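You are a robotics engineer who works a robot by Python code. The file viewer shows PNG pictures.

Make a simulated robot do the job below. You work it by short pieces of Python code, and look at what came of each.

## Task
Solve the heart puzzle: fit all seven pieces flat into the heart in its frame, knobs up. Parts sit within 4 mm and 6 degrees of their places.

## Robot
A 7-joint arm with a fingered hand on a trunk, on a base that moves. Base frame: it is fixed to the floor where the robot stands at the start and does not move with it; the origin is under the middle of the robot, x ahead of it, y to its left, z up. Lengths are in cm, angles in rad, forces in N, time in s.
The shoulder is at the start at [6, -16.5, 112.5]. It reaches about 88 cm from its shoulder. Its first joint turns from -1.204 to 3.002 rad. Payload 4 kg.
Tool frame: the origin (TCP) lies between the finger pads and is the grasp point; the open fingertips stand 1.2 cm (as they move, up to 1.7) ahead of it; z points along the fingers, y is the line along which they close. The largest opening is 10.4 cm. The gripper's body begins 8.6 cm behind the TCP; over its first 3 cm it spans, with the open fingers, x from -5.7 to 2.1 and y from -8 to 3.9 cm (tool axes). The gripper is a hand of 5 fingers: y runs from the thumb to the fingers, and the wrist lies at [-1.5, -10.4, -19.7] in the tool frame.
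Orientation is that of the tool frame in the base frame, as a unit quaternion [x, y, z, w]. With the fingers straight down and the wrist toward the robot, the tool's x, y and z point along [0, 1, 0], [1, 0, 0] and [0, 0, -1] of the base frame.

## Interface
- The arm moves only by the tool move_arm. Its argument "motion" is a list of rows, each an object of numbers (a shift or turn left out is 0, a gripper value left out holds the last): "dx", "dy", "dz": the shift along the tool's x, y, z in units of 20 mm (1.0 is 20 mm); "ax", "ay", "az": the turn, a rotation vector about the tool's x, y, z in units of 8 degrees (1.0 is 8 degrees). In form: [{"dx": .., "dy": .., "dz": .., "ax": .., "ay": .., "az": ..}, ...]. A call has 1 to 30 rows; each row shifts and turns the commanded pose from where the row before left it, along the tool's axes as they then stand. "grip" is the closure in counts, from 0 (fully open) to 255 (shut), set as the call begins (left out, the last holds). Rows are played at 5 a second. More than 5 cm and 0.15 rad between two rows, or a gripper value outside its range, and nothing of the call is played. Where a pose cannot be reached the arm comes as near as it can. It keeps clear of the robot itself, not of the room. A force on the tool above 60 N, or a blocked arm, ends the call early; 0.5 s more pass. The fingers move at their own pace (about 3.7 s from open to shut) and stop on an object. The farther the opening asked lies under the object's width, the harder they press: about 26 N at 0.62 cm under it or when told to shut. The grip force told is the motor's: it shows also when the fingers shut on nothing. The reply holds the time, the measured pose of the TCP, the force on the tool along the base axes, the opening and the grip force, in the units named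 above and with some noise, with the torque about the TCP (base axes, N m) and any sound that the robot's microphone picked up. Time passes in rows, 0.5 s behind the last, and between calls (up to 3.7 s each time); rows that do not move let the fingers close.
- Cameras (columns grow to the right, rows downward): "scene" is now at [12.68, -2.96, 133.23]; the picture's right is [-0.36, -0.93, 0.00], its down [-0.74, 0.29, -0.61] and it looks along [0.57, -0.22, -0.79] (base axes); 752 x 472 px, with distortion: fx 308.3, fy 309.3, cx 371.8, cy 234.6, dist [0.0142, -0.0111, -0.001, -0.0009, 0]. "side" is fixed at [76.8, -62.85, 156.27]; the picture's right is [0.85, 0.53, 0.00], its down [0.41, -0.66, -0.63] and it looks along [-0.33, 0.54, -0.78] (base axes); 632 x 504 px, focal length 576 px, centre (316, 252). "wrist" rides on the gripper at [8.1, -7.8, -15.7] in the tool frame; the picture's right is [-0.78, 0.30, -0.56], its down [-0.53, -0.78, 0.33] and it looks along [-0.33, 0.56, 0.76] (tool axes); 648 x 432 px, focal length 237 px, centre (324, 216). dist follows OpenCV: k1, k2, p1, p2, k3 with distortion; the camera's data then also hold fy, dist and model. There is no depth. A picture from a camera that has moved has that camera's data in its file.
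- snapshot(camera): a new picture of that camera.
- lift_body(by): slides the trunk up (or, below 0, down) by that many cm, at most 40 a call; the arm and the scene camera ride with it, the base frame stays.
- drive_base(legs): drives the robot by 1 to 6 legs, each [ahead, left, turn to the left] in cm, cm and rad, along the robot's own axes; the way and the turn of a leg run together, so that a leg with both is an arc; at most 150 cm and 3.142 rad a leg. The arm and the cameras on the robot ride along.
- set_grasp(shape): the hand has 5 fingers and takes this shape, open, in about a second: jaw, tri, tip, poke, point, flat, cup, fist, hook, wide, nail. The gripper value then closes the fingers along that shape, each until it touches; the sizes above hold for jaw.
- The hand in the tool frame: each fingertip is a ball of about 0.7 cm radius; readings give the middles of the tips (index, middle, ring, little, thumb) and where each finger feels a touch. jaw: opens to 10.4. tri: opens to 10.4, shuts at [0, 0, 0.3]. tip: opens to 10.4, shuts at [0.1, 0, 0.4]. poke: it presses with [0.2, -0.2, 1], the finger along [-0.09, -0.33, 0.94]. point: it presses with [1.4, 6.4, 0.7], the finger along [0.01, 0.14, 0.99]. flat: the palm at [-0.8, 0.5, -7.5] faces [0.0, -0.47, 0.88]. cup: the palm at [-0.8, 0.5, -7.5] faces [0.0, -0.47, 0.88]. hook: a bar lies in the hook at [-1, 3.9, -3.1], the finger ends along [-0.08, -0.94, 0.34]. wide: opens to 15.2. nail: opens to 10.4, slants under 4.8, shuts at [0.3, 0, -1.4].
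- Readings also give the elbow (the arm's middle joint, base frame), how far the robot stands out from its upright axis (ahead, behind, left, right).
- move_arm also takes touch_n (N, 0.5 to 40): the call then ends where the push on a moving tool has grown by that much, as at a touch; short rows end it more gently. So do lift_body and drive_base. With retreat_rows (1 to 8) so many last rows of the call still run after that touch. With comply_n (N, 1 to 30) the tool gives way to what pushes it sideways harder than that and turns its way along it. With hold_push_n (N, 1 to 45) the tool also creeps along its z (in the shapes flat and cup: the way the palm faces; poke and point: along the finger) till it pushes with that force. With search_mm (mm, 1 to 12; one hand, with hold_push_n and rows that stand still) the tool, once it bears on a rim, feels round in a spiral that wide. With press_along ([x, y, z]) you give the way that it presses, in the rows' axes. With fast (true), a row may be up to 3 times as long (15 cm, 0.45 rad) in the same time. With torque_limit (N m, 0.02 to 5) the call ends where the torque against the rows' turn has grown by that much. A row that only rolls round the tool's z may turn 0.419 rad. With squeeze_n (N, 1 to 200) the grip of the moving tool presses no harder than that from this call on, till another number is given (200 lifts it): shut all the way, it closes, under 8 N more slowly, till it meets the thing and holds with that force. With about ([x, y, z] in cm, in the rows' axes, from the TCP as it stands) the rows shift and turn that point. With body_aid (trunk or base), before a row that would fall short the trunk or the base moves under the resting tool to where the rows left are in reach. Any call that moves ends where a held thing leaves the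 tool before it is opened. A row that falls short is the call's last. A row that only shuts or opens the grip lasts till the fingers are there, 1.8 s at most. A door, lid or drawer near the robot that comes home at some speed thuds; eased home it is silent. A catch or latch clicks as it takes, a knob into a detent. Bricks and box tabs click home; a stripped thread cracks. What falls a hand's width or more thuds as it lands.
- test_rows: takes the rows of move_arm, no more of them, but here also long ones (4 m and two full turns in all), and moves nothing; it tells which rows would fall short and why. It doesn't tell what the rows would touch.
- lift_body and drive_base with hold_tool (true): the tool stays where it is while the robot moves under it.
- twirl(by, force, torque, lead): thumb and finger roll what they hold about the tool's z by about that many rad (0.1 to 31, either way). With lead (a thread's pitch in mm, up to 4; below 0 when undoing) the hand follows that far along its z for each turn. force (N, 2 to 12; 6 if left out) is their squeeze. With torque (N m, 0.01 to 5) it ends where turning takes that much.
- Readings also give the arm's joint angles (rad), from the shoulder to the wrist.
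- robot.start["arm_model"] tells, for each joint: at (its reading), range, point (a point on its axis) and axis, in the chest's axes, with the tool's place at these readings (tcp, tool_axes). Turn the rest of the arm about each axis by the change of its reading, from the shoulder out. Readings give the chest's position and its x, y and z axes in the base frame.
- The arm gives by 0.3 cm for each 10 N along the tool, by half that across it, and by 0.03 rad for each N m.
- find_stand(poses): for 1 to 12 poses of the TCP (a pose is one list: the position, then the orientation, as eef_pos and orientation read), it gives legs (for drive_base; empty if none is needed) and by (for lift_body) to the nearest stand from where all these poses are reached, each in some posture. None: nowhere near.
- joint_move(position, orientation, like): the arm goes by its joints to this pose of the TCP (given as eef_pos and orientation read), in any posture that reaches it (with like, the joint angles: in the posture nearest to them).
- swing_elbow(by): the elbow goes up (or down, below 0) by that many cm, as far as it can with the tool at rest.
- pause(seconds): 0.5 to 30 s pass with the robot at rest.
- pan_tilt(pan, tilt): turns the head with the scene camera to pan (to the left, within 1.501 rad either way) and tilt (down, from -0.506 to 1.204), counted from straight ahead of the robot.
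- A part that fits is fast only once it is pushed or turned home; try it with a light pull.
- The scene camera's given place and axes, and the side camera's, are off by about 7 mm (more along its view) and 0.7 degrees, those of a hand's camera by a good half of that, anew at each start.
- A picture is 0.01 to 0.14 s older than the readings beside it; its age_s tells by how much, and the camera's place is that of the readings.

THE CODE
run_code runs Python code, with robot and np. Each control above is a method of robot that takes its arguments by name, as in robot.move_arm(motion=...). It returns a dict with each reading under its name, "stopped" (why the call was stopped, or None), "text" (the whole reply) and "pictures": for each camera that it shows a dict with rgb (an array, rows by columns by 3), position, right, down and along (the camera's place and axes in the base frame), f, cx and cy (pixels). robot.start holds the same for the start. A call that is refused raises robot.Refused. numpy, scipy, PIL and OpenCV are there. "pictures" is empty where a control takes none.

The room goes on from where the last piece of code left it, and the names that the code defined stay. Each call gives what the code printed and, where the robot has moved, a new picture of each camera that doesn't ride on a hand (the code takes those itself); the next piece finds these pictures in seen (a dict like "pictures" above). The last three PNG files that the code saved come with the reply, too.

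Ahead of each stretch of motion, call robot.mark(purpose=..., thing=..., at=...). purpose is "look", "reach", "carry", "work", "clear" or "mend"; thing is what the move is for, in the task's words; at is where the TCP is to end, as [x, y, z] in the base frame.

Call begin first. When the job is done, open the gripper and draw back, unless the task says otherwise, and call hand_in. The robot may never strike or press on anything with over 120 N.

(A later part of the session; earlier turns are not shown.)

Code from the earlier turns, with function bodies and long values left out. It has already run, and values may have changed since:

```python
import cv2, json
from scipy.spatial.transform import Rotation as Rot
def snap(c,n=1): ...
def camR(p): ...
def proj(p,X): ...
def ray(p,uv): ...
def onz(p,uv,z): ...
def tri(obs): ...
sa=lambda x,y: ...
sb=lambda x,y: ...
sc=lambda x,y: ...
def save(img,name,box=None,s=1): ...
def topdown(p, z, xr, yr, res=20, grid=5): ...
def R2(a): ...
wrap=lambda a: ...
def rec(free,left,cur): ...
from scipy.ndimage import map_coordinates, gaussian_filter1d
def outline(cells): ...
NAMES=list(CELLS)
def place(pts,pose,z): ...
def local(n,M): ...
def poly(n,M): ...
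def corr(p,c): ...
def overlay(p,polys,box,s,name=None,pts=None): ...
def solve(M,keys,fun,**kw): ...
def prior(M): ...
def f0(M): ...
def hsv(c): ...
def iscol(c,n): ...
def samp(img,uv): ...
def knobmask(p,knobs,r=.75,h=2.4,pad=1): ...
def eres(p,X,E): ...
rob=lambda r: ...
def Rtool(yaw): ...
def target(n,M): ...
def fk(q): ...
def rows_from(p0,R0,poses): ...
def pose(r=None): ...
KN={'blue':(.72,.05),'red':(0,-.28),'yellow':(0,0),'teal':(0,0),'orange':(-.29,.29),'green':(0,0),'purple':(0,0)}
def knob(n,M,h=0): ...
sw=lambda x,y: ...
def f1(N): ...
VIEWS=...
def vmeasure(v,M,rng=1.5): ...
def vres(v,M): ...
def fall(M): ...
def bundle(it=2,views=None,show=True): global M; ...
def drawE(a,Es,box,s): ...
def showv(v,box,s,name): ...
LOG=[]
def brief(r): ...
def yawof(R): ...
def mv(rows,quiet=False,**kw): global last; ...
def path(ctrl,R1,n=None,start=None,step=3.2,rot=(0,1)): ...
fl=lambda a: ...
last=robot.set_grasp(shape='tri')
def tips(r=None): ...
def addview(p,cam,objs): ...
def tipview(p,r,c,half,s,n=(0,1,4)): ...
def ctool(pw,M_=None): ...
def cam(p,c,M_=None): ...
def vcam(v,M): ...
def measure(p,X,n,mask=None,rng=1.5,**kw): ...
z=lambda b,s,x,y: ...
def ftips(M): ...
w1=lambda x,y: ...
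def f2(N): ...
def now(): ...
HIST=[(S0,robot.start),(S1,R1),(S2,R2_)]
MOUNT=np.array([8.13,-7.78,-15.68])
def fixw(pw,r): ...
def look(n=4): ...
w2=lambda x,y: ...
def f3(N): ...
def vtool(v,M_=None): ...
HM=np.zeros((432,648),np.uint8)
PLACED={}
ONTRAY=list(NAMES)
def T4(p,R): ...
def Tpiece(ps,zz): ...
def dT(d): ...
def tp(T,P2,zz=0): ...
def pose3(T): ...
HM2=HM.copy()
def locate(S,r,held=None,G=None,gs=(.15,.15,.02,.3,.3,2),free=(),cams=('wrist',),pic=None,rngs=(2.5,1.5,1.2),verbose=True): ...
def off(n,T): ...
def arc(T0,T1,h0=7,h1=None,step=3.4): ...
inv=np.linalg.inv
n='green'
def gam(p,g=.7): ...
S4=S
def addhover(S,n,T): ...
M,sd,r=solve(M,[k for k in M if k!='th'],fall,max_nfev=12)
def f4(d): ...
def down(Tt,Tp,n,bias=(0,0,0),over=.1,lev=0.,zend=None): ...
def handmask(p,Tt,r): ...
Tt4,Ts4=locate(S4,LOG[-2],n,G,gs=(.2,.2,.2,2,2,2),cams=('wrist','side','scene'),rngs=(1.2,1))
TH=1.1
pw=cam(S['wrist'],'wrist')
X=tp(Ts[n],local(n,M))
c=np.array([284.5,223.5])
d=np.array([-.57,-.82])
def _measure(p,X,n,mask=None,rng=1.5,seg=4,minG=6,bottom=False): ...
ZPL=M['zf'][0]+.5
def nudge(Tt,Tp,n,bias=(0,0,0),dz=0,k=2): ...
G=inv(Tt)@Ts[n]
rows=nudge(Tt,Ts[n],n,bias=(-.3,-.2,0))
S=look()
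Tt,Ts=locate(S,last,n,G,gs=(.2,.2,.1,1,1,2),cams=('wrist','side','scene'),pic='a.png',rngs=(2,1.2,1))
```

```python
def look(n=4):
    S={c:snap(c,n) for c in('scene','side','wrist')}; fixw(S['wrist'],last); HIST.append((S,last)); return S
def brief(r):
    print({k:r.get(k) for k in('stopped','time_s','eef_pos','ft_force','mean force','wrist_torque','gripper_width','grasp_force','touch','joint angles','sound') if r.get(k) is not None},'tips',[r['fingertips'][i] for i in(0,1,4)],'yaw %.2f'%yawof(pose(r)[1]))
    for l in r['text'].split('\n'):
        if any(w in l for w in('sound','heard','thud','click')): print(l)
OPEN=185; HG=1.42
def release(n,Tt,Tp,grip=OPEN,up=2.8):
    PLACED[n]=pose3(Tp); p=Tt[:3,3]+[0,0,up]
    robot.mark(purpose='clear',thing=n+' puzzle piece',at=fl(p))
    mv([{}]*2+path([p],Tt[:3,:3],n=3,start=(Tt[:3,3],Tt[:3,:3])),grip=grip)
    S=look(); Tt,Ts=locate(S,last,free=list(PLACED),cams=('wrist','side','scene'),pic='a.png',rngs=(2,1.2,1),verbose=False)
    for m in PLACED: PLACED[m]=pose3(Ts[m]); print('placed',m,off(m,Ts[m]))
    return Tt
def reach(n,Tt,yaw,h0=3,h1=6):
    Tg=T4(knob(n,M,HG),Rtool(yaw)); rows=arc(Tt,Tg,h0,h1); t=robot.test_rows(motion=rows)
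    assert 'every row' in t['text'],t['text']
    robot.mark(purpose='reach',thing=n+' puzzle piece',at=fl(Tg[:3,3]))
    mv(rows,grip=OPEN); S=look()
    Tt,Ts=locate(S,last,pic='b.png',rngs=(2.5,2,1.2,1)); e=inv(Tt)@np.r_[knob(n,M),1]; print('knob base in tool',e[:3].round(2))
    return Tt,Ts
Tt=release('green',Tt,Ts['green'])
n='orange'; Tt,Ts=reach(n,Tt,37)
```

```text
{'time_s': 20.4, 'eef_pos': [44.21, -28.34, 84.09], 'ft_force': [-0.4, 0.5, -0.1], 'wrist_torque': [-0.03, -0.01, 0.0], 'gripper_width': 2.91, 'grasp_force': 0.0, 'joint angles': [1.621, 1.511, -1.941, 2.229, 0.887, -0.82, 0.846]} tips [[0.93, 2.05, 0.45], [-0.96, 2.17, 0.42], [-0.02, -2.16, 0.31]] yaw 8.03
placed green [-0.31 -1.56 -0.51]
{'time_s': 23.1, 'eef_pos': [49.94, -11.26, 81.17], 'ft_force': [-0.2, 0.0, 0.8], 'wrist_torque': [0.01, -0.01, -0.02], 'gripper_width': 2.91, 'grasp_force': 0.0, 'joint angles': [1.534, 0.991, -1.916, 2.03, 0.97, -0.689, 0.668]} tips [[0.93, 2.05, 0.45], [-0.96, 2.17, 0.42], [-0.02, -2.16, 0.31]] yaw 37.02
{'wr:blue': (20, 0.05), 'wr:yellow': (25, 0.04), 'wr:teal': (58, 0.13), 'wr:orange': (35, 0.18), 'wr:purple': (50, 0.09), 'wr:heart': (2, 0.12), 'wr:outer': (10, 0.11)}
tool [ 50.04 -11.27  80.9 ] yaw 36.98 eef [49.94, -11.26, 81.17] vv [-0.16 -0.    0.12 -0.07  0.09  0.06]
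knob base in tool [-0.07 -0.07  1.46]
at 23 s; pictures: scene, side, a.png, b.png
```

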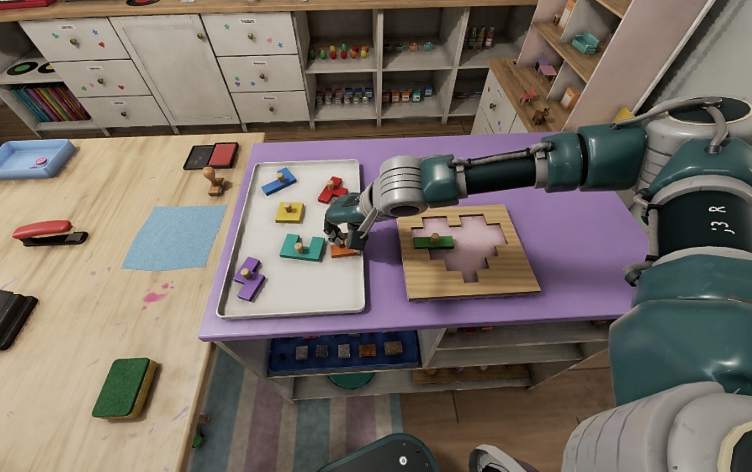

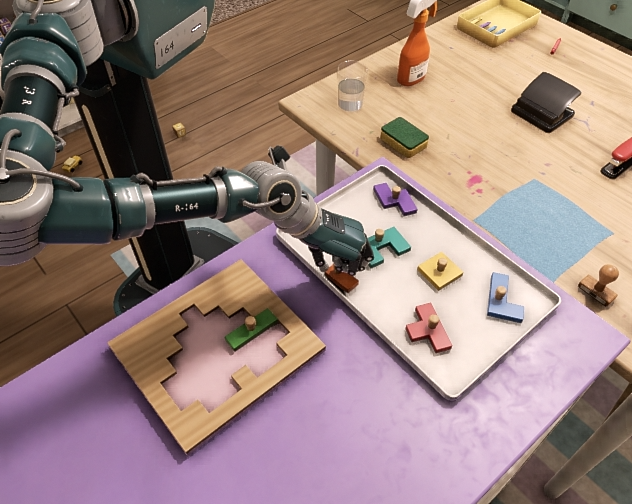

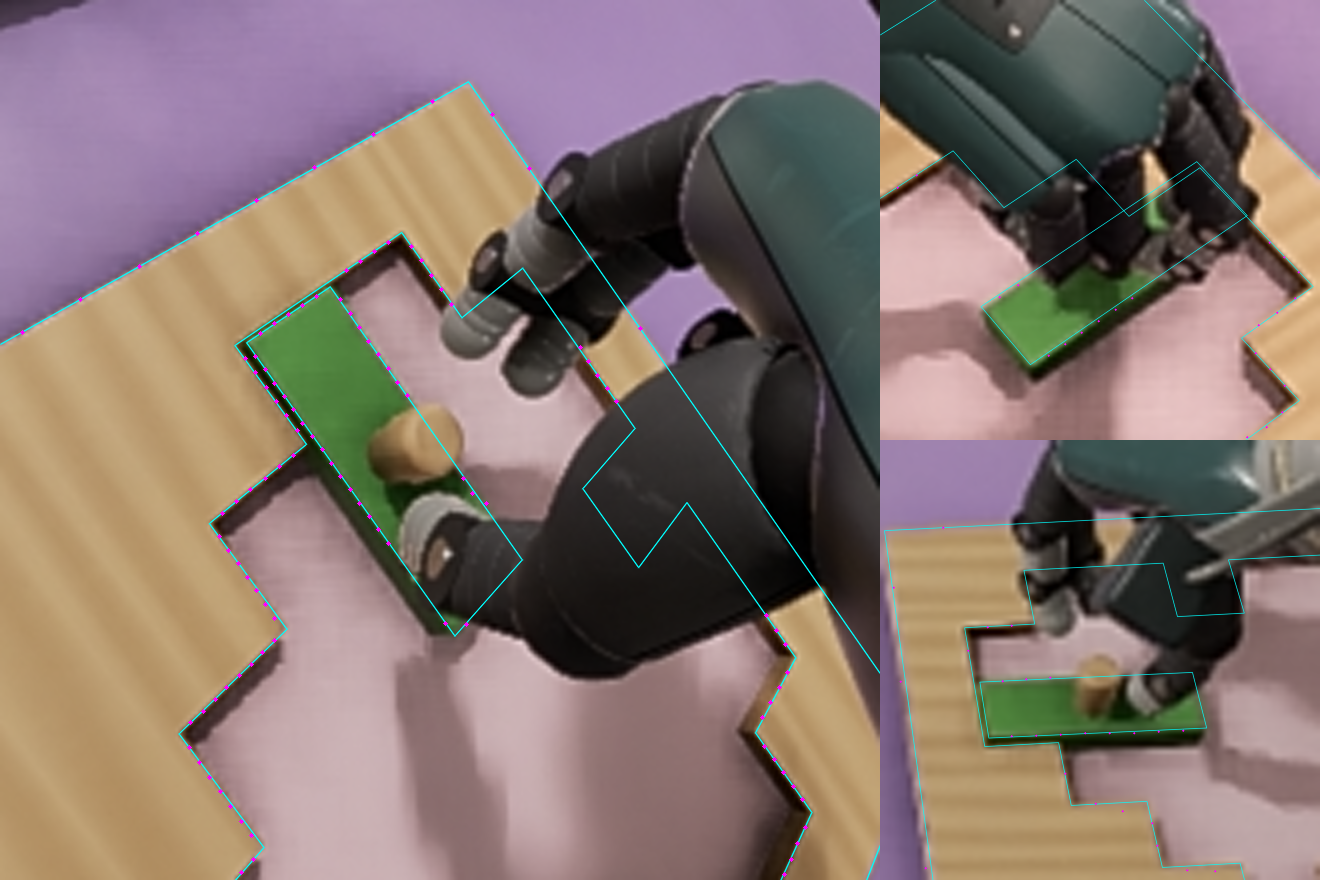

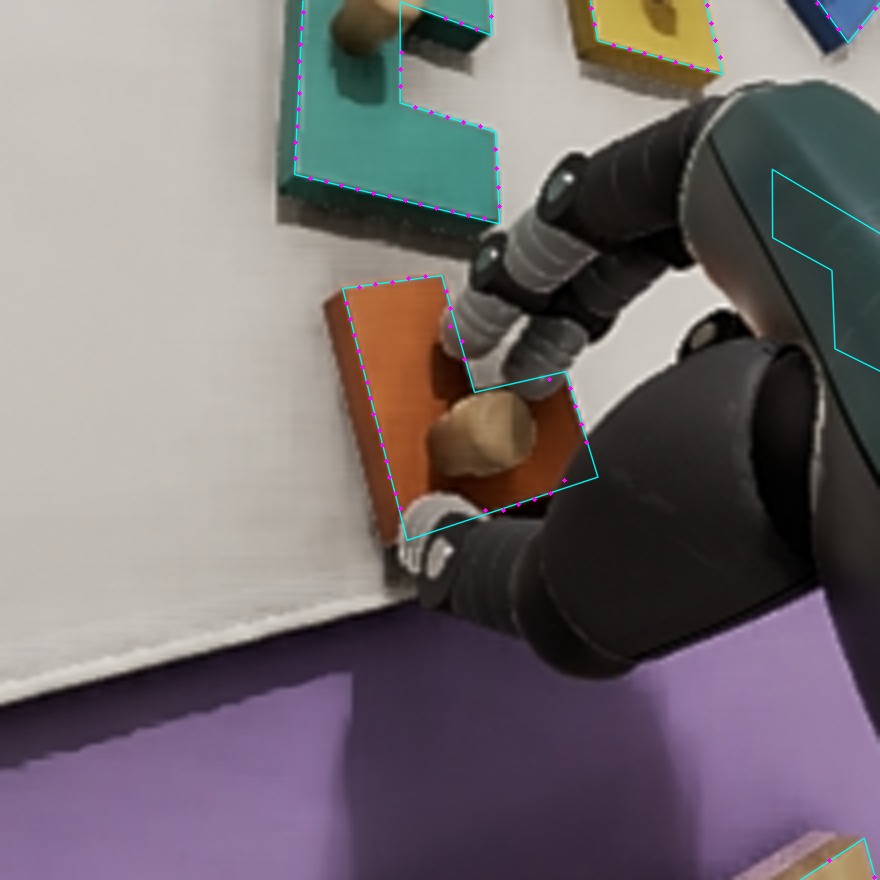

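```python
def carry(n,Tt,sq=10,bias=(0,0,0),hov=.45,h0=7.5):
    G0=inv(Tt)@Tpiece(M[n],M['zp'][0])
    mv([{}]*3,grip=255,squeeze_n=sq); S=look()
    Tt,Ts=locate(S,last,n,G0,gs=(.15,.15,.08,1,1,2),cams=('wrist','side','scene'),pic='a.png',verbose=False)
    G=inv(Tt)@Ts[n]; print('in hand',(G@np.r_[KN[n],0,1])[:3].round(2),'turned %.2f'%wrap(pose3(Ts[n])[2]-M[n][2]),'tilt',np.degrees(Ts[n][:2,2]).round(1))
    assert last.get('touch') and all(last['touch'][i] for i in(0,1,4)),'grip'
    t=target(n,M); t[:2]+=R2(np.radians(M['heart'][2]-90))@np.array(bias[:2])/10; t[2]+=bias[2]
    Tg=Tpiece(t,ZPL+TH+hov)@inv(Tpiece(pose3(Ts[n]),Ts[n][2,3]))@Tt
    rows=arc(Tt,Tg,h0); t=robot.test_rows(motion=rows); assert 'every row' in t['text'],t['text']
    ONTRAY.remove(n)
    robot.mark(purpose='carry',thing=n+' puzzle piece',at=fl(Tg[:3,3]-[0,0,TH+hov]))
    mv(rows); S=look()
    Tt,Ts=locate(S,last,n,G,gs=(.2,.2,.25,2,2,2),free=list(PLACED),cams=('wrist','side','scene'),pic='b.png',rngs=(2.5,2,1.3,1))
    for m in list(PLACED)+[n]: print(m,off(m,Ts[m]))
    print('in hand',(inv(Tt)@Ts[n]@np.r_[KN[n],0,1])[:3].round(2))
    return S,Tt,Ts
ZPL=80.11
S,Tt,Ts=carry('orange',Tt)
```

```text
{'time_s': 25.2, 'eef_pos': [49.88, -11.34, 80.98], 'ft_force': [0.1, -0.3, -0.6], 'mean force': [-0.02, -0.11, 0.01], 'wrist_torque': [-0.05, -0.02, 0.02], 'gripper_width': 0.82, 'grasp_force': 10.3, 'touch': [[0.48, 0.5, 0.24], [-0.5, 0.74, 0.35], None, None, [0.01, -0.79, 0.31]], 'joint angles': [1.536, 0.993, -1.916, 2.03, 0.972, -0.689, 0.667]} tips [[0.94, 0.93, 0.45], [-0.85, 0.99, 0.46], [-0.02, -1.2, 0.21]] yaw 37.02
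in hand [-0.03  0.01  1.52] turned 0.00 tilt [-0.4 -0.9]
{'time_s': 28.1, 'eef_pos': [47.57, -28.95, 83.26], 'ft_force': [0.4, 0.9, -0.2], 'wrist_torque': [-0.03, 0.0, 0.0], 'gripper_width': 0.81, 'grasp_force': 10.1, 'touch': [[0.62, 0.46, 0.26], [-0.67, 0.67, 0.32], None, None, [-0.01, -0.68, 0.35]], 'joint angles': [1.578, 1.438, -1.895, 1.986, 1.417, -0.634, 0.016]} tips [[0.94, 0.93, 0.45], [-0.85, 0.99, 0.46], [-0.02, -1.2, 0.21]] yaw 32.10
{'wr:blue': (19, 0.17), 'wr:red': (23, 0.03), 'wr:yellow': (24, 0.07), 'wr:teal': (48, 0.08), 'wr:green': (55, 0.11), 'wr:orange': (20, 0.05), 'wr:heart': (101, 0.1), 'wr:outer': (36, 0.1), 'si:blue': (3, 0.12), 'si:red': (19, 0.04), 'si:yellow': (17, 0.04), 'si:teal': (20, 0.05), 'si:purple': (10, 0.1), 'si:green': (7, 0.42), 'si:orange': (4, 0.23), 'si:heart': (62, 0.07), 'si:outer': (24, 0.04), 'sc:blue': (11, 0.05), 'sc:red': (6, 0.09), 'sc:yellow': (9, 0.07), 'sc:teal': (7, 0.06), 'sc:purple': (16, 0.05), 'sc:green': (14, 0.14), 'sc:orange': (6, 0.1), 'sc:heart': (32, 0.1), 'sc:outer': (19, 0.08)}
tool [ 47.65 -28.99  83.11] yaw 32.07 eef [47.57, -28.95, 83.26] vv [-0.08  0.    0.02 -0.    0.06  0.03]
g [ 0.04 -0.02  0.05  0.36  1.98 -0.76] +- [0.02 0.03 0.03 1.26 0.99 0.55] piece [ 47.3  -29.25 -18.42] z 81.64 tilt [-1.75 -2.48]
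  green [-0.02  0.02 -0.21] +- [0.01 0.   0.07]
green [-0.54 -1.37 -0.72]
orange [ 0.16  1.37 -0.67]
in hand [-0.05 -0.03  1.45]
at 28 s; pictures: scene, side, a.png, b.png
```

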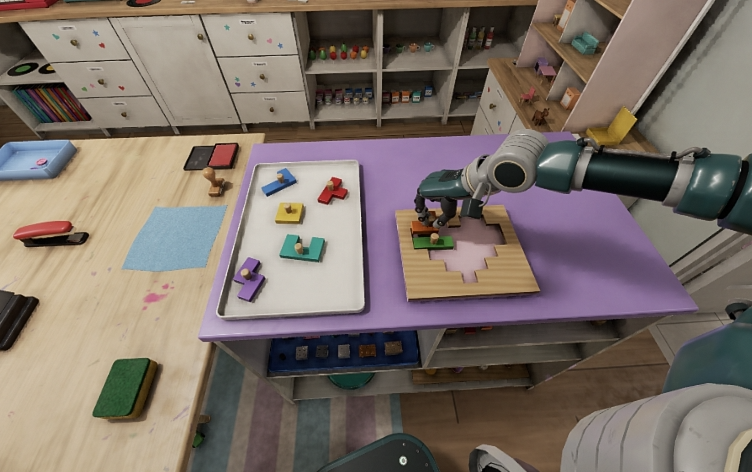

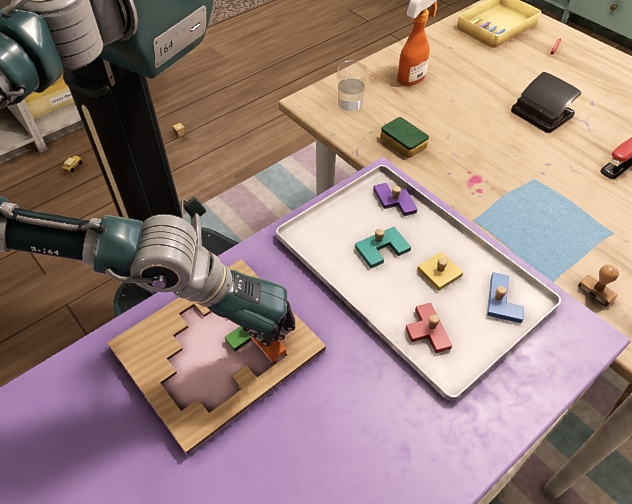

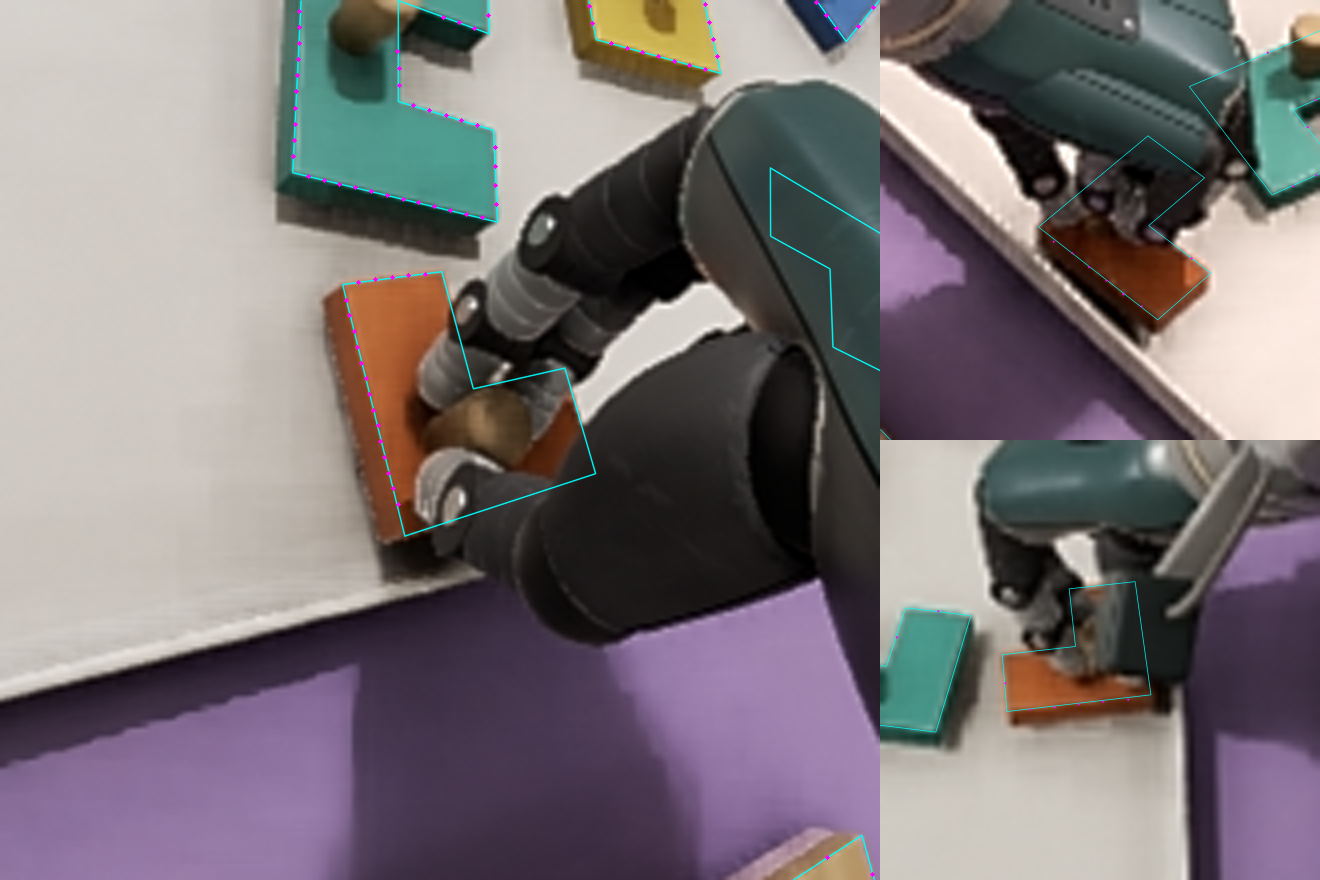

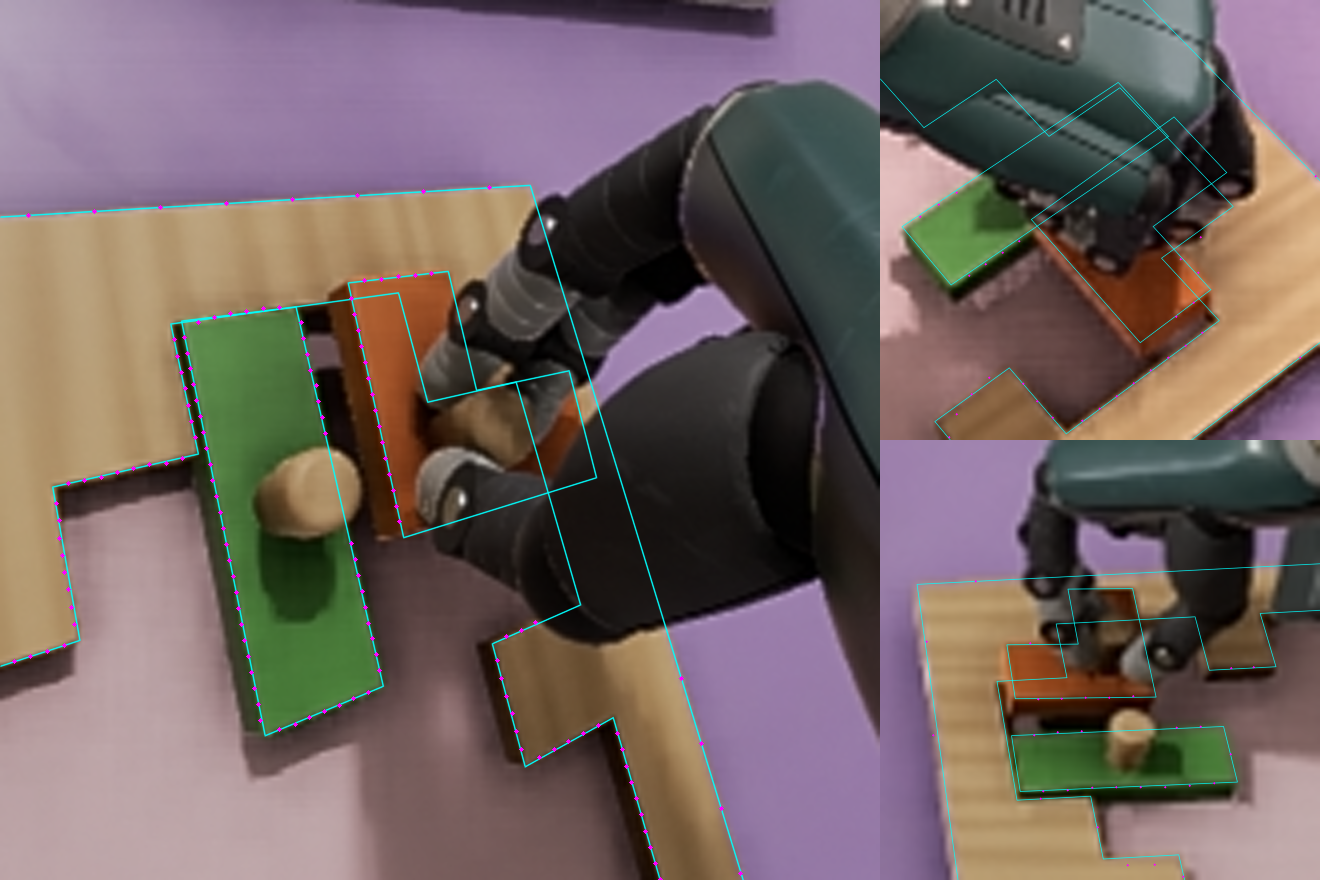

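```python
def locate(S,r,held=None,G=None,gs=(.15,.15,.02,.3,.3,2),free=(),cams=('wrist',),pic=None,rngs=(2.5,1.5,1.2),verbose=True,zs=.005,fs=(.001,.001,.001)):
    global LN
    v=dict(cam='wrist',p=S['wrist'],key='vv'); N=dict(M); N['vv']=np.zeros(6); N['g']=np.zeros(6); N['vs']=np.zeros(6); N['dz']=np.zeros(1); N['df']=np.zeros(3)
    st={n:Tpiece(M[n],M['zp'][0]) for n in ONTRAY if n!=held}; st.update({n:Tpiece(q,ZPL) for n,q in PLACED.items() if n!=held})
    free=[n for n in free if n!=held]
    for n in free: N['d_'+n]=np.zeros(3)
    def state(N):
        Tt=T4(*vtool(v,N)); Ts=dict(st)
        for n in free: d=N['d_'+n]; Ts[n]=st[n]@dT(np.r_[d[:2],N['dz'][0]*(n in PLACED),0,0,d[2]])
        if held: Ts[held]=Tt@G@dT(N['g'])
        X={n:tp(T,local(n,M)) for n,T in Ts.items()}; F=M|{'heart':M['heart']+N['df']}; X['heart']=poly('heart',F); X['outer']=poly('outer',F)
        if held: X['bot']=tp(Ts[held],local(held,M),-TH)
        C={c:(vcam(v,N) if c=='wrist' else corr(cam(S[c],c),N['vs']) if c=='scene' else cam(S[c],c)) for c in cams}
        return Tt,Ts,X,C
    def res(N):
        Tt,Ts,X,C=state(N); return {(c,n):eres(C[c],X[n],E)-M['b_'+c][E[:,4].astype(int)]*(n!='bot') for (c,n),E in Es.items()}
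    def f(N): return np.concatenate([N['vv']/[.1,.1,.1,.12,.12,.12],N['vs']/[.15,.15,.15,.1,.1,.1],N['g']/gs,N['dz']/zs,N['df']/fs]+[N['d_'+n]/[.15,.15,2] for n in free]+[rob(x/(.4 if (c=='wrist' and n in ONTRAY and len(Es.get(('wrist','heart'),[]))>30) else .2)) for (c,n),x in res(N).items()])
    for rng in rngs:
        Tt,Ts,X,C=state(N); Es={}
        for c,p in C.items():
            m=knobmask(p,[tp(T,np.array([KN[n]]))[0] for n,T in Ts.items()],h=2.1,pad=0)|((HM2 if held else HM|HM2) if c=='wrist' else handmask(p,Tt,r))
            m2=m.copy()
            if held:
                for zz in np.linspace(0,TH,8): cv2.fillPoly(m2,[proj(p,X[held]-[0,0,zz]).round().astype(np.int32)],1)
            m3=m2.copy()
            for n in PLACED:
                if n!=held: cv2.fillPoly(m3,[proj(p,X[n]).round().astype(np.int32)],1)
            for n in X:
                rg=rng if c=='wrist' else min(rng,1.3)
                if n=='bot':
                    E=_measure(p,X[n],held,m,min(rg,1.5),bottom=True)
                    if len(E):
                        E=E[eres(p,X[held],E)-eres(p,X[n],E)>2.6]
                        U=proj(p,X[held]).astype(np.float32); E=E[np.array([cv2.pointPolygonTest(U,(float(e[1]),float(e[2])),True)<-1.8 for e in E],bool)]
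                else: E=measure(p,X[n],n,m if n==held else m3 if n=='heart' else m2,rg)
                if len(E): Es[c,n]=E
        N,sd,_=solve(N,['vv','vs','g','dz','df']+['d_'+n for n in free],f,max_nfev=20,x_scale='jac')
    Tt,Ts,X,C=state(N); LN=N
    if verbose:
        print({c[:2]+':'+n:(len(x),round(float(np.median(np.abs(x))),2)) for (c,n),x in res(N).items() if n not in ONTRAY or c=='wrist'})
        print('tool',Tt[:3,3].round(2),'yaw %.2f'%yawof(Tt),'eef',r['eef_pos'],'vv',N['vv'].round(2),'dz',N['dz'].round(3),'df',N['df'].round(3))
        if held: print('g',N['g'].round(2),'+-',sd['g'].round(2),'z %.2f'%Ts[held][2,3],'tilt',np.degrees(Ts[held][:2,2]).round(2),'bottom off',off(held,Ts[held]@dT(np.r_[0,0,-TH,0,0,0])))
    if pic:
        ims=[]
        for c,p in C.items():
            u=proj(p,Tt[:3,3]-[0,0,1.6])[0].astype(int); h,s={'wrist':(110,4),'side':(44,10),'scene':(40,11)}[c]; box=np.array([u[0]-h,u[1]-h,u[0]+h,u[1]+h])
            ims.append(drawE(overlay(gam(p,.8),[x for k,x in X.items() if k!='bot'],box,s),[E for (cc,n),E in Es.items() if cc==c],box,s))
        if len(ims)>1:
            side=np.vstack([cv2.resize(i,(440,440),interpolation=cv2.INTER_AREA) for i in (ims[1:]*2)[:2]]); ims=[ims[0],side]
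        save(np.hstack(ims),pic)
    return Tt,Ts
C3=('wrist','side','scene'); PLACED['green']=pose3(Ts['green']); G=inv(Tt)@Ts[n]
Tt,Ts=locate(S,last,n,G,gs=(.2,.2,.25,2,2,2),free=list(PLACED),cams=C3,pic='b.png',rngs=(1.3,1,1),zs=.2)
for m in list(PLACED)+[n]: print(m,off(m,Ts[m]))
S_,r_=HIST[-2]; ONTRAY.append(n)
_,T_=locate(S_,r_,free=['green'],cams=C3,rngs=(1.3,1),zs=.2); ONTRAY.remove(n); print(off('green',T_['green']))
```

```text
{'wr:blue': (20, 0.22), 'wr:red': (23, 0.09), 'wr:yellow': (24, 0.06), 'wr:teal': (48, 0.14), 'wr:green': (54, 0.13), 'wr:orange': (20, 0.05), 'wr:heart': (101, 0.11), 'wr:outer': (36, 0.1), 'wr:bot': (12, 0.11), 'si:green': (7, 0.22), 'si:orange': (4, 0.24), 'si:heart': (63, 0.07), 'si:outer': (24, 0.04), 'si:bot': (3, 0.58), 'sc:green': (14, 0.14), 'sc:orange': (6, 0.07), 'sc:heart': (32, 0.11), 'sc:outer': (19, 0.11), 'sc:bot': (3, 0.21)}
tool [ 47.66 -29.    83.11] yaw 32.06 eef [47.57, -28.95, 83.26] vv [-0.05 -0.    0.02 -0.02  0.01  0.06] dz [-0.033] df [ 0. -0.  0.]
g [ 0.01 -0.01 -0.   -0.82  0.8   0.37] +- [0.01 0.01 0.02 0.35 0.81 0.43] z 81.63 tilt [-1.16 -3.52] bottom off [-0.42  1.3  -0.31]
green [-0.49 -1.18 -0.75]
orange [ 0.29  1.29 -0.31]
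{'wr:blue': (20, 0.08), 'wr:yellow': (25, 0.06), 'wr:teal': (59, 0.08), 'wr:purple': (51, 0.1), 'wr:orange': (19, 0.3), 'wr:heart': (2, 0.27), 'wr:outer': (11, 0.19), 'si:green': (22, 0.04), 'si:heart': (80, 0.09), 'si:outer': (34, 0.05), 'sc:green': (13, 0.09), 'sc:heart': (48, 0.11), 'sc:outer': (20, 0.08)}
tool [ 50.02 -11.34  80.93] yaw 36.94 eef [49.88, -11.34, 80.98] vv [-0.02 -0.1  -0.02 -0.05  0.13  0.1 ] dz [-0.06] df [-0. -0.  0.]
[-0.05 -0.98 -0.95]
at 28 s; pictures: b.png
```

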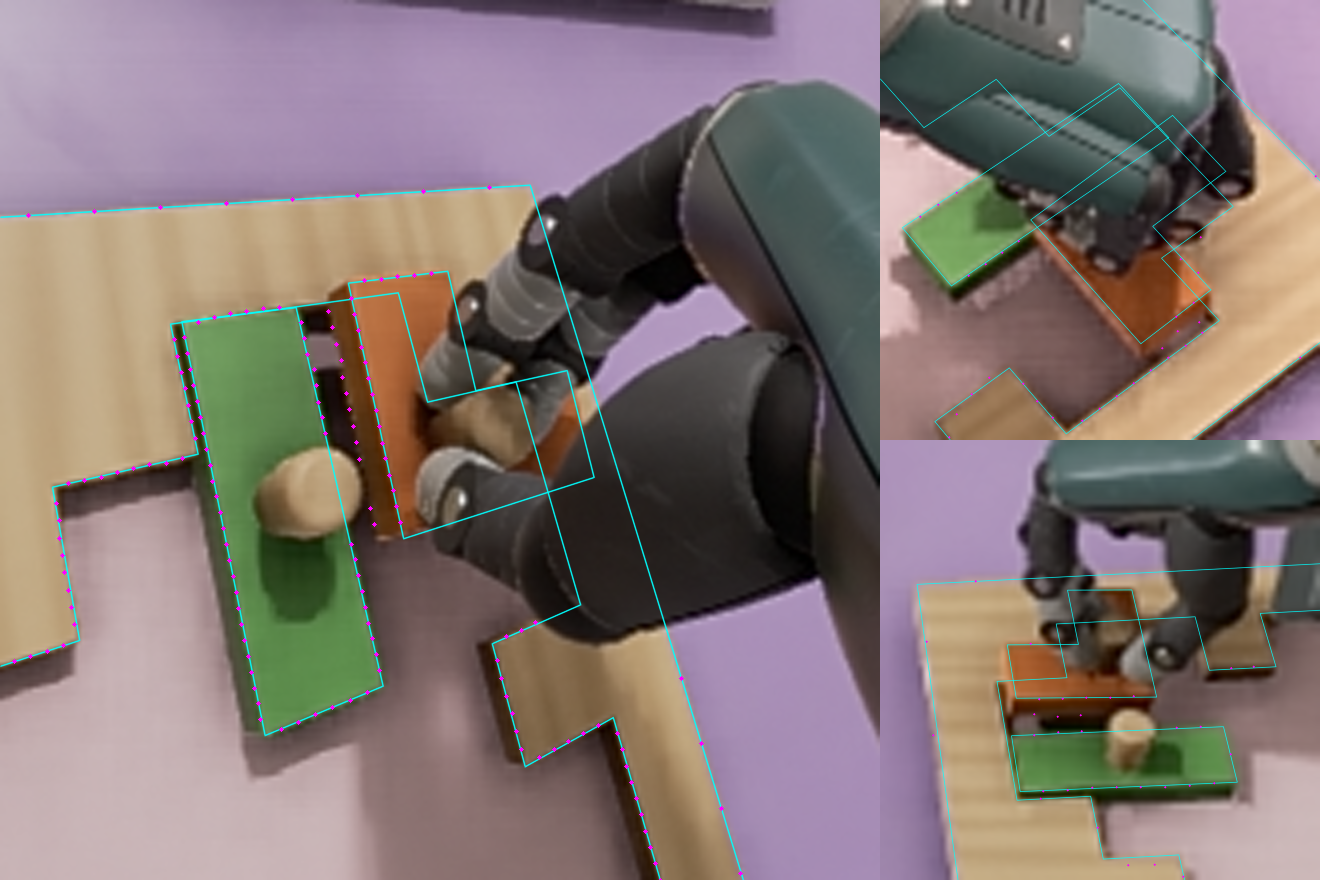

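```python
ZPL=80.07; PLACED['green']=pose3(Ts['green'])
def down(Tt,Tp,n,bias=(0,0,0),over=.1,lev=0.,zend=None):
    t=target(n,M); t[:2]+=R2(np.radians(M['heart'][2]-90))@np.array(bias[:2])/10; t[2]+=bias[2]
    Tb=Tp@dT(np.r_[0,0,-TH,0,0,0])
    Rz=Rot.from_euler('z',wrap(t[2]-pose3(Tp)[2]),degrees=True).as_matrix()@Rot.from_rotvec(lev*np.cross(Tp[:3,2],[0,0,1])).as_matrix()
    Gi=inv(Tb)@Tt; z0=Tb[2,3]; z1=(ZPL-over if zend is None else zend)-TH
    zs=np.r_[z0-.08,np.linspace(z0-.08,z1,max(1,int(np.ceil((z0-.08-z1)/.22)))+1)[1:]]
    Ts_=[T4([t[0],t[1],zz],Rz@Tp[:3,:3])@Gi for zz in zs]
    return rows_from(Tt[:3,3],Tt[:3,:3],[(T[:3,3],T[:3,:3]) for T in Ts_]),Ts_[-1]
def check(n,G,pic='a.png',gs=(.2,.2,.15,2,2,2)):
    S=look(); Tt,Ts=locate(S,last,n,G,gs=gs,free=list(PLACED),cams=C3,pic=pic,rngs=(2.5,2,1.3,1))
    for m in PLACED: PLACED[m]=pose3(Ts[m])
    for m in list(PLACED)+[n]: print(m,off(m,Ts[m]))
    return S,Tt,Ts
def lower(n,Tt,Ts,**kw):
    G=inv(Tt)@Ts[n]; rows,Te=down(Tt,Ts[n],n,**kw); print('aim',Te[:3,3].round(2),'%.2f'%yawof(Te))
    mv(rows,touch_n=3); return check(n,G)
S,Tt,Ts=lower(n,Tt,Ts,bias=(0,-.2,0),over=.08)
```

```text
aim [ 47.5  -28.99  81.46] 32.37
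{'time_s': 30.3, 'eef_pos': [47.35, -28.78, 81.54], 'ft_force': [0.0, 0.4, 1.0], 'wrist_torque': [-0.01, -0.01, -0.01], 'gripper_width': 0.82, 'grasp_force': 10.1, 'touch': [[0.52, 0.48, 0.3], [-0.63, 0.75, 0.27], None, None, [0.02, -0.71, 0.32]], 'joint angles': [1.541, 1.428, -1.908, 1.97, 1.403, -0.59, 0.009]} tips [[0.91, 0.8, 0.36], [-0.85, 0.99, 0.46], [-0.02, -1.2, 0.21]] yaw 32.61
{'wr:blue': (20, 0.21), 'wr:red': (23, 0.09), 'wr:yellow': (24, 0.05), 'wr:teal': (37, 0.14), 'wr:green': (48, 0.09), 'wr:orange': (14, 0.06), 'wr:heart': (102, 0.14), 'wr:outer': (38, 0.12), 'si:green': (5, 0.23), 'si:orange': (5, 0.12), 'si:heart': (53, 0.09), 'si:outer': (25, 0.04), 'sc:green': (11, 0.13), 'sc:orange': (4, 0.46), 'sc:heart': (30, 0.13), 'sc:outer': (18, 0.1)}
tool [ 47.49 -28.93  81.48] yaw 32.56 eef [47.35, -28.78, 81.54] vv [ 0.09  0.03 -0.02 -0.02 -0.02 -0.01] dz [-0.001] df [ 0. -0.  0.]
g [ 0.01 -0.04  0.04 -2.06 -1.56 -0.33] +- [0.02 0.03 0.03 1.27 0.94 0.5 ] z 80.05 tilt [ 1.33 -2.79] bottom off [-0.14 -1.27 -0.11]
green [-0.31 -1.26 -0.67]
orange [ 0.29 -0.86 -0.11]
at 30 s; pictures: scene, side, a.png
```

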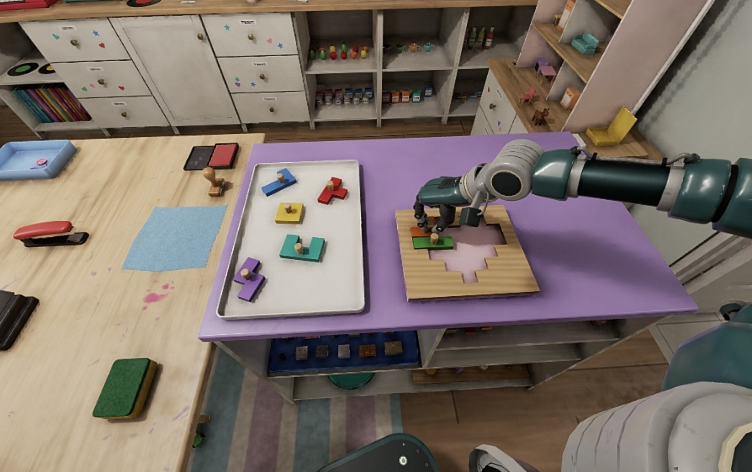

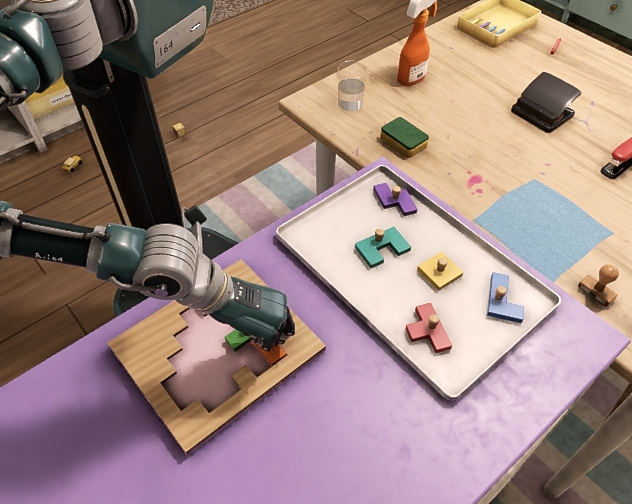

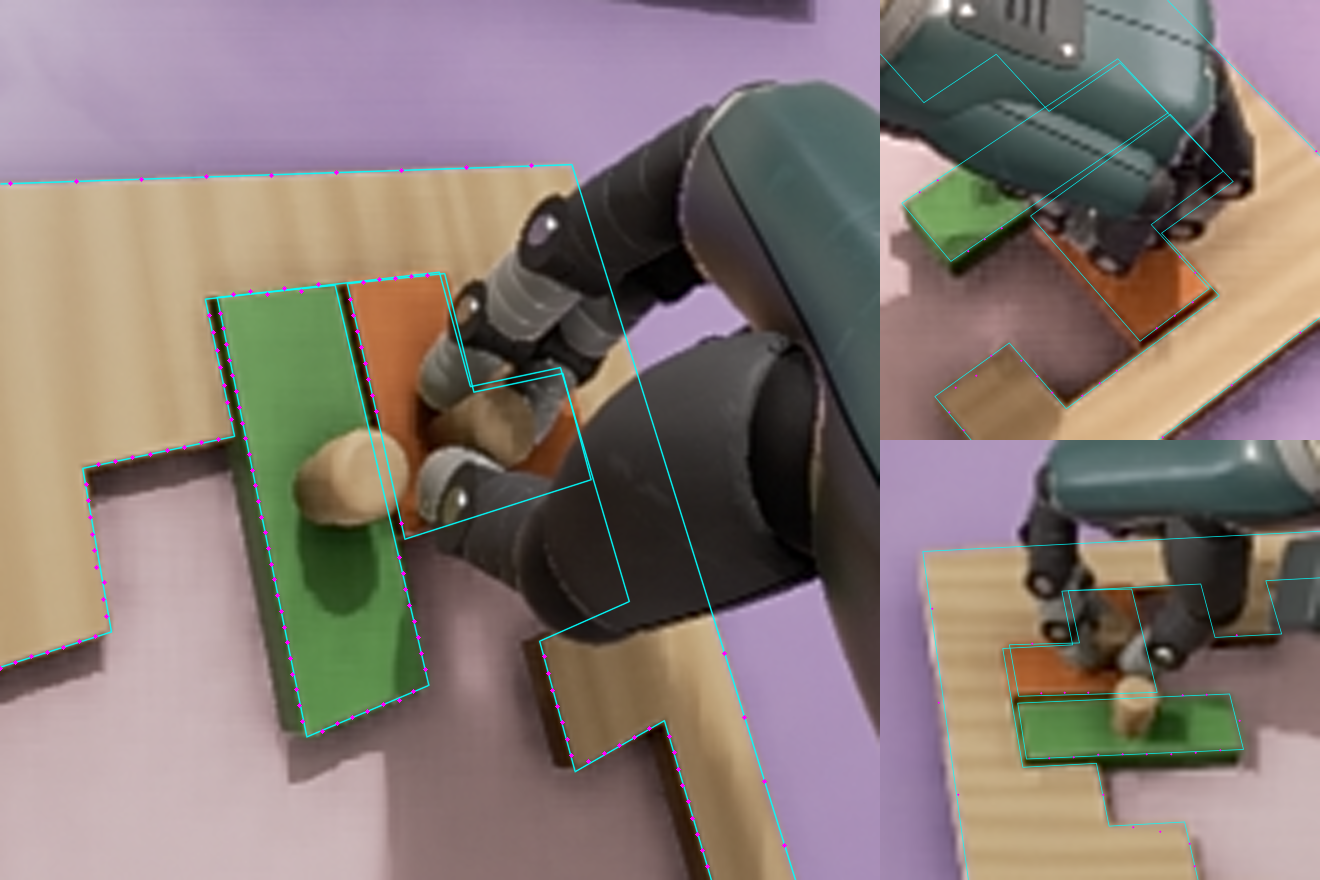

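```python
Tt=release('orange',Tt,Ts['orange'])
n='blue'; Tt,Ts=reach(n,Tt,25,h0=3.5,h1=6.5)
```

```text
{'time_s': 32.8, 'eef_pos': [47.31, -28.88, 84.54], 'ft_force': [0.4, 0.7, -0.7], 'wrist_torque': [0.02, -0.02, 0.05], 'gripper_width': 2.88, 'grasp_force': 0.1, 'joint angles': [1.58, 1.456, -1.859, 2.0, 1.449, -0.67, -0.012]} tips [[0.9, 2.22, 0.41], [-0.91, 2.18, 0.42], [-0.03, -2.15, 0.3]] yaw 32.61
placed green [-0.38 -1.1  -0.74]
placed orange [ 0.91 -0.28 -0.26]
{'time_s': 37.9, 'eef_pos': [74.82, -1.86, 81.04], 'ft_force': [-0.8, 0.2, -0.5], 'wrist_torque': [0.01, -0.03, -0.01], 'gripper_width': 2.88, 'grasp_force': 0.0, 'joint angles': [1.442, 0.265, -1.744, 0.864, 1.449, -0.702, 0.257]} tips [[0.9, 2.22, 0.41], [-0.91, 2.18, 0.42], [-0.03, -2.15, 0.3]] yaw 25.00
{'wr:blue': (20, 0.03), 'wr:red': (19, 0.12), 'wr:yellow': (54, 0.14)}
tool [75.   -1.92 80.97] yaw 24.86 eef [74.82, -1.86, 81.04] vv [ 0.   -0.03  0.02  0.09  0.19  0.2 ] dz [0.] df [0. 0. 0.]
code5:39: RuntimeWarning: invalid value encountered in cast
  for X in polys: cv2.polylines(a,[np.round(f(X)*16).astype(np.int32)],True,(0,255,255),1,cv2.LINE_AA,4)
knob base in tool [-0.07 -0.15  1.53]
at 38 s; pictures: scene, side, a.png, b.png
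```

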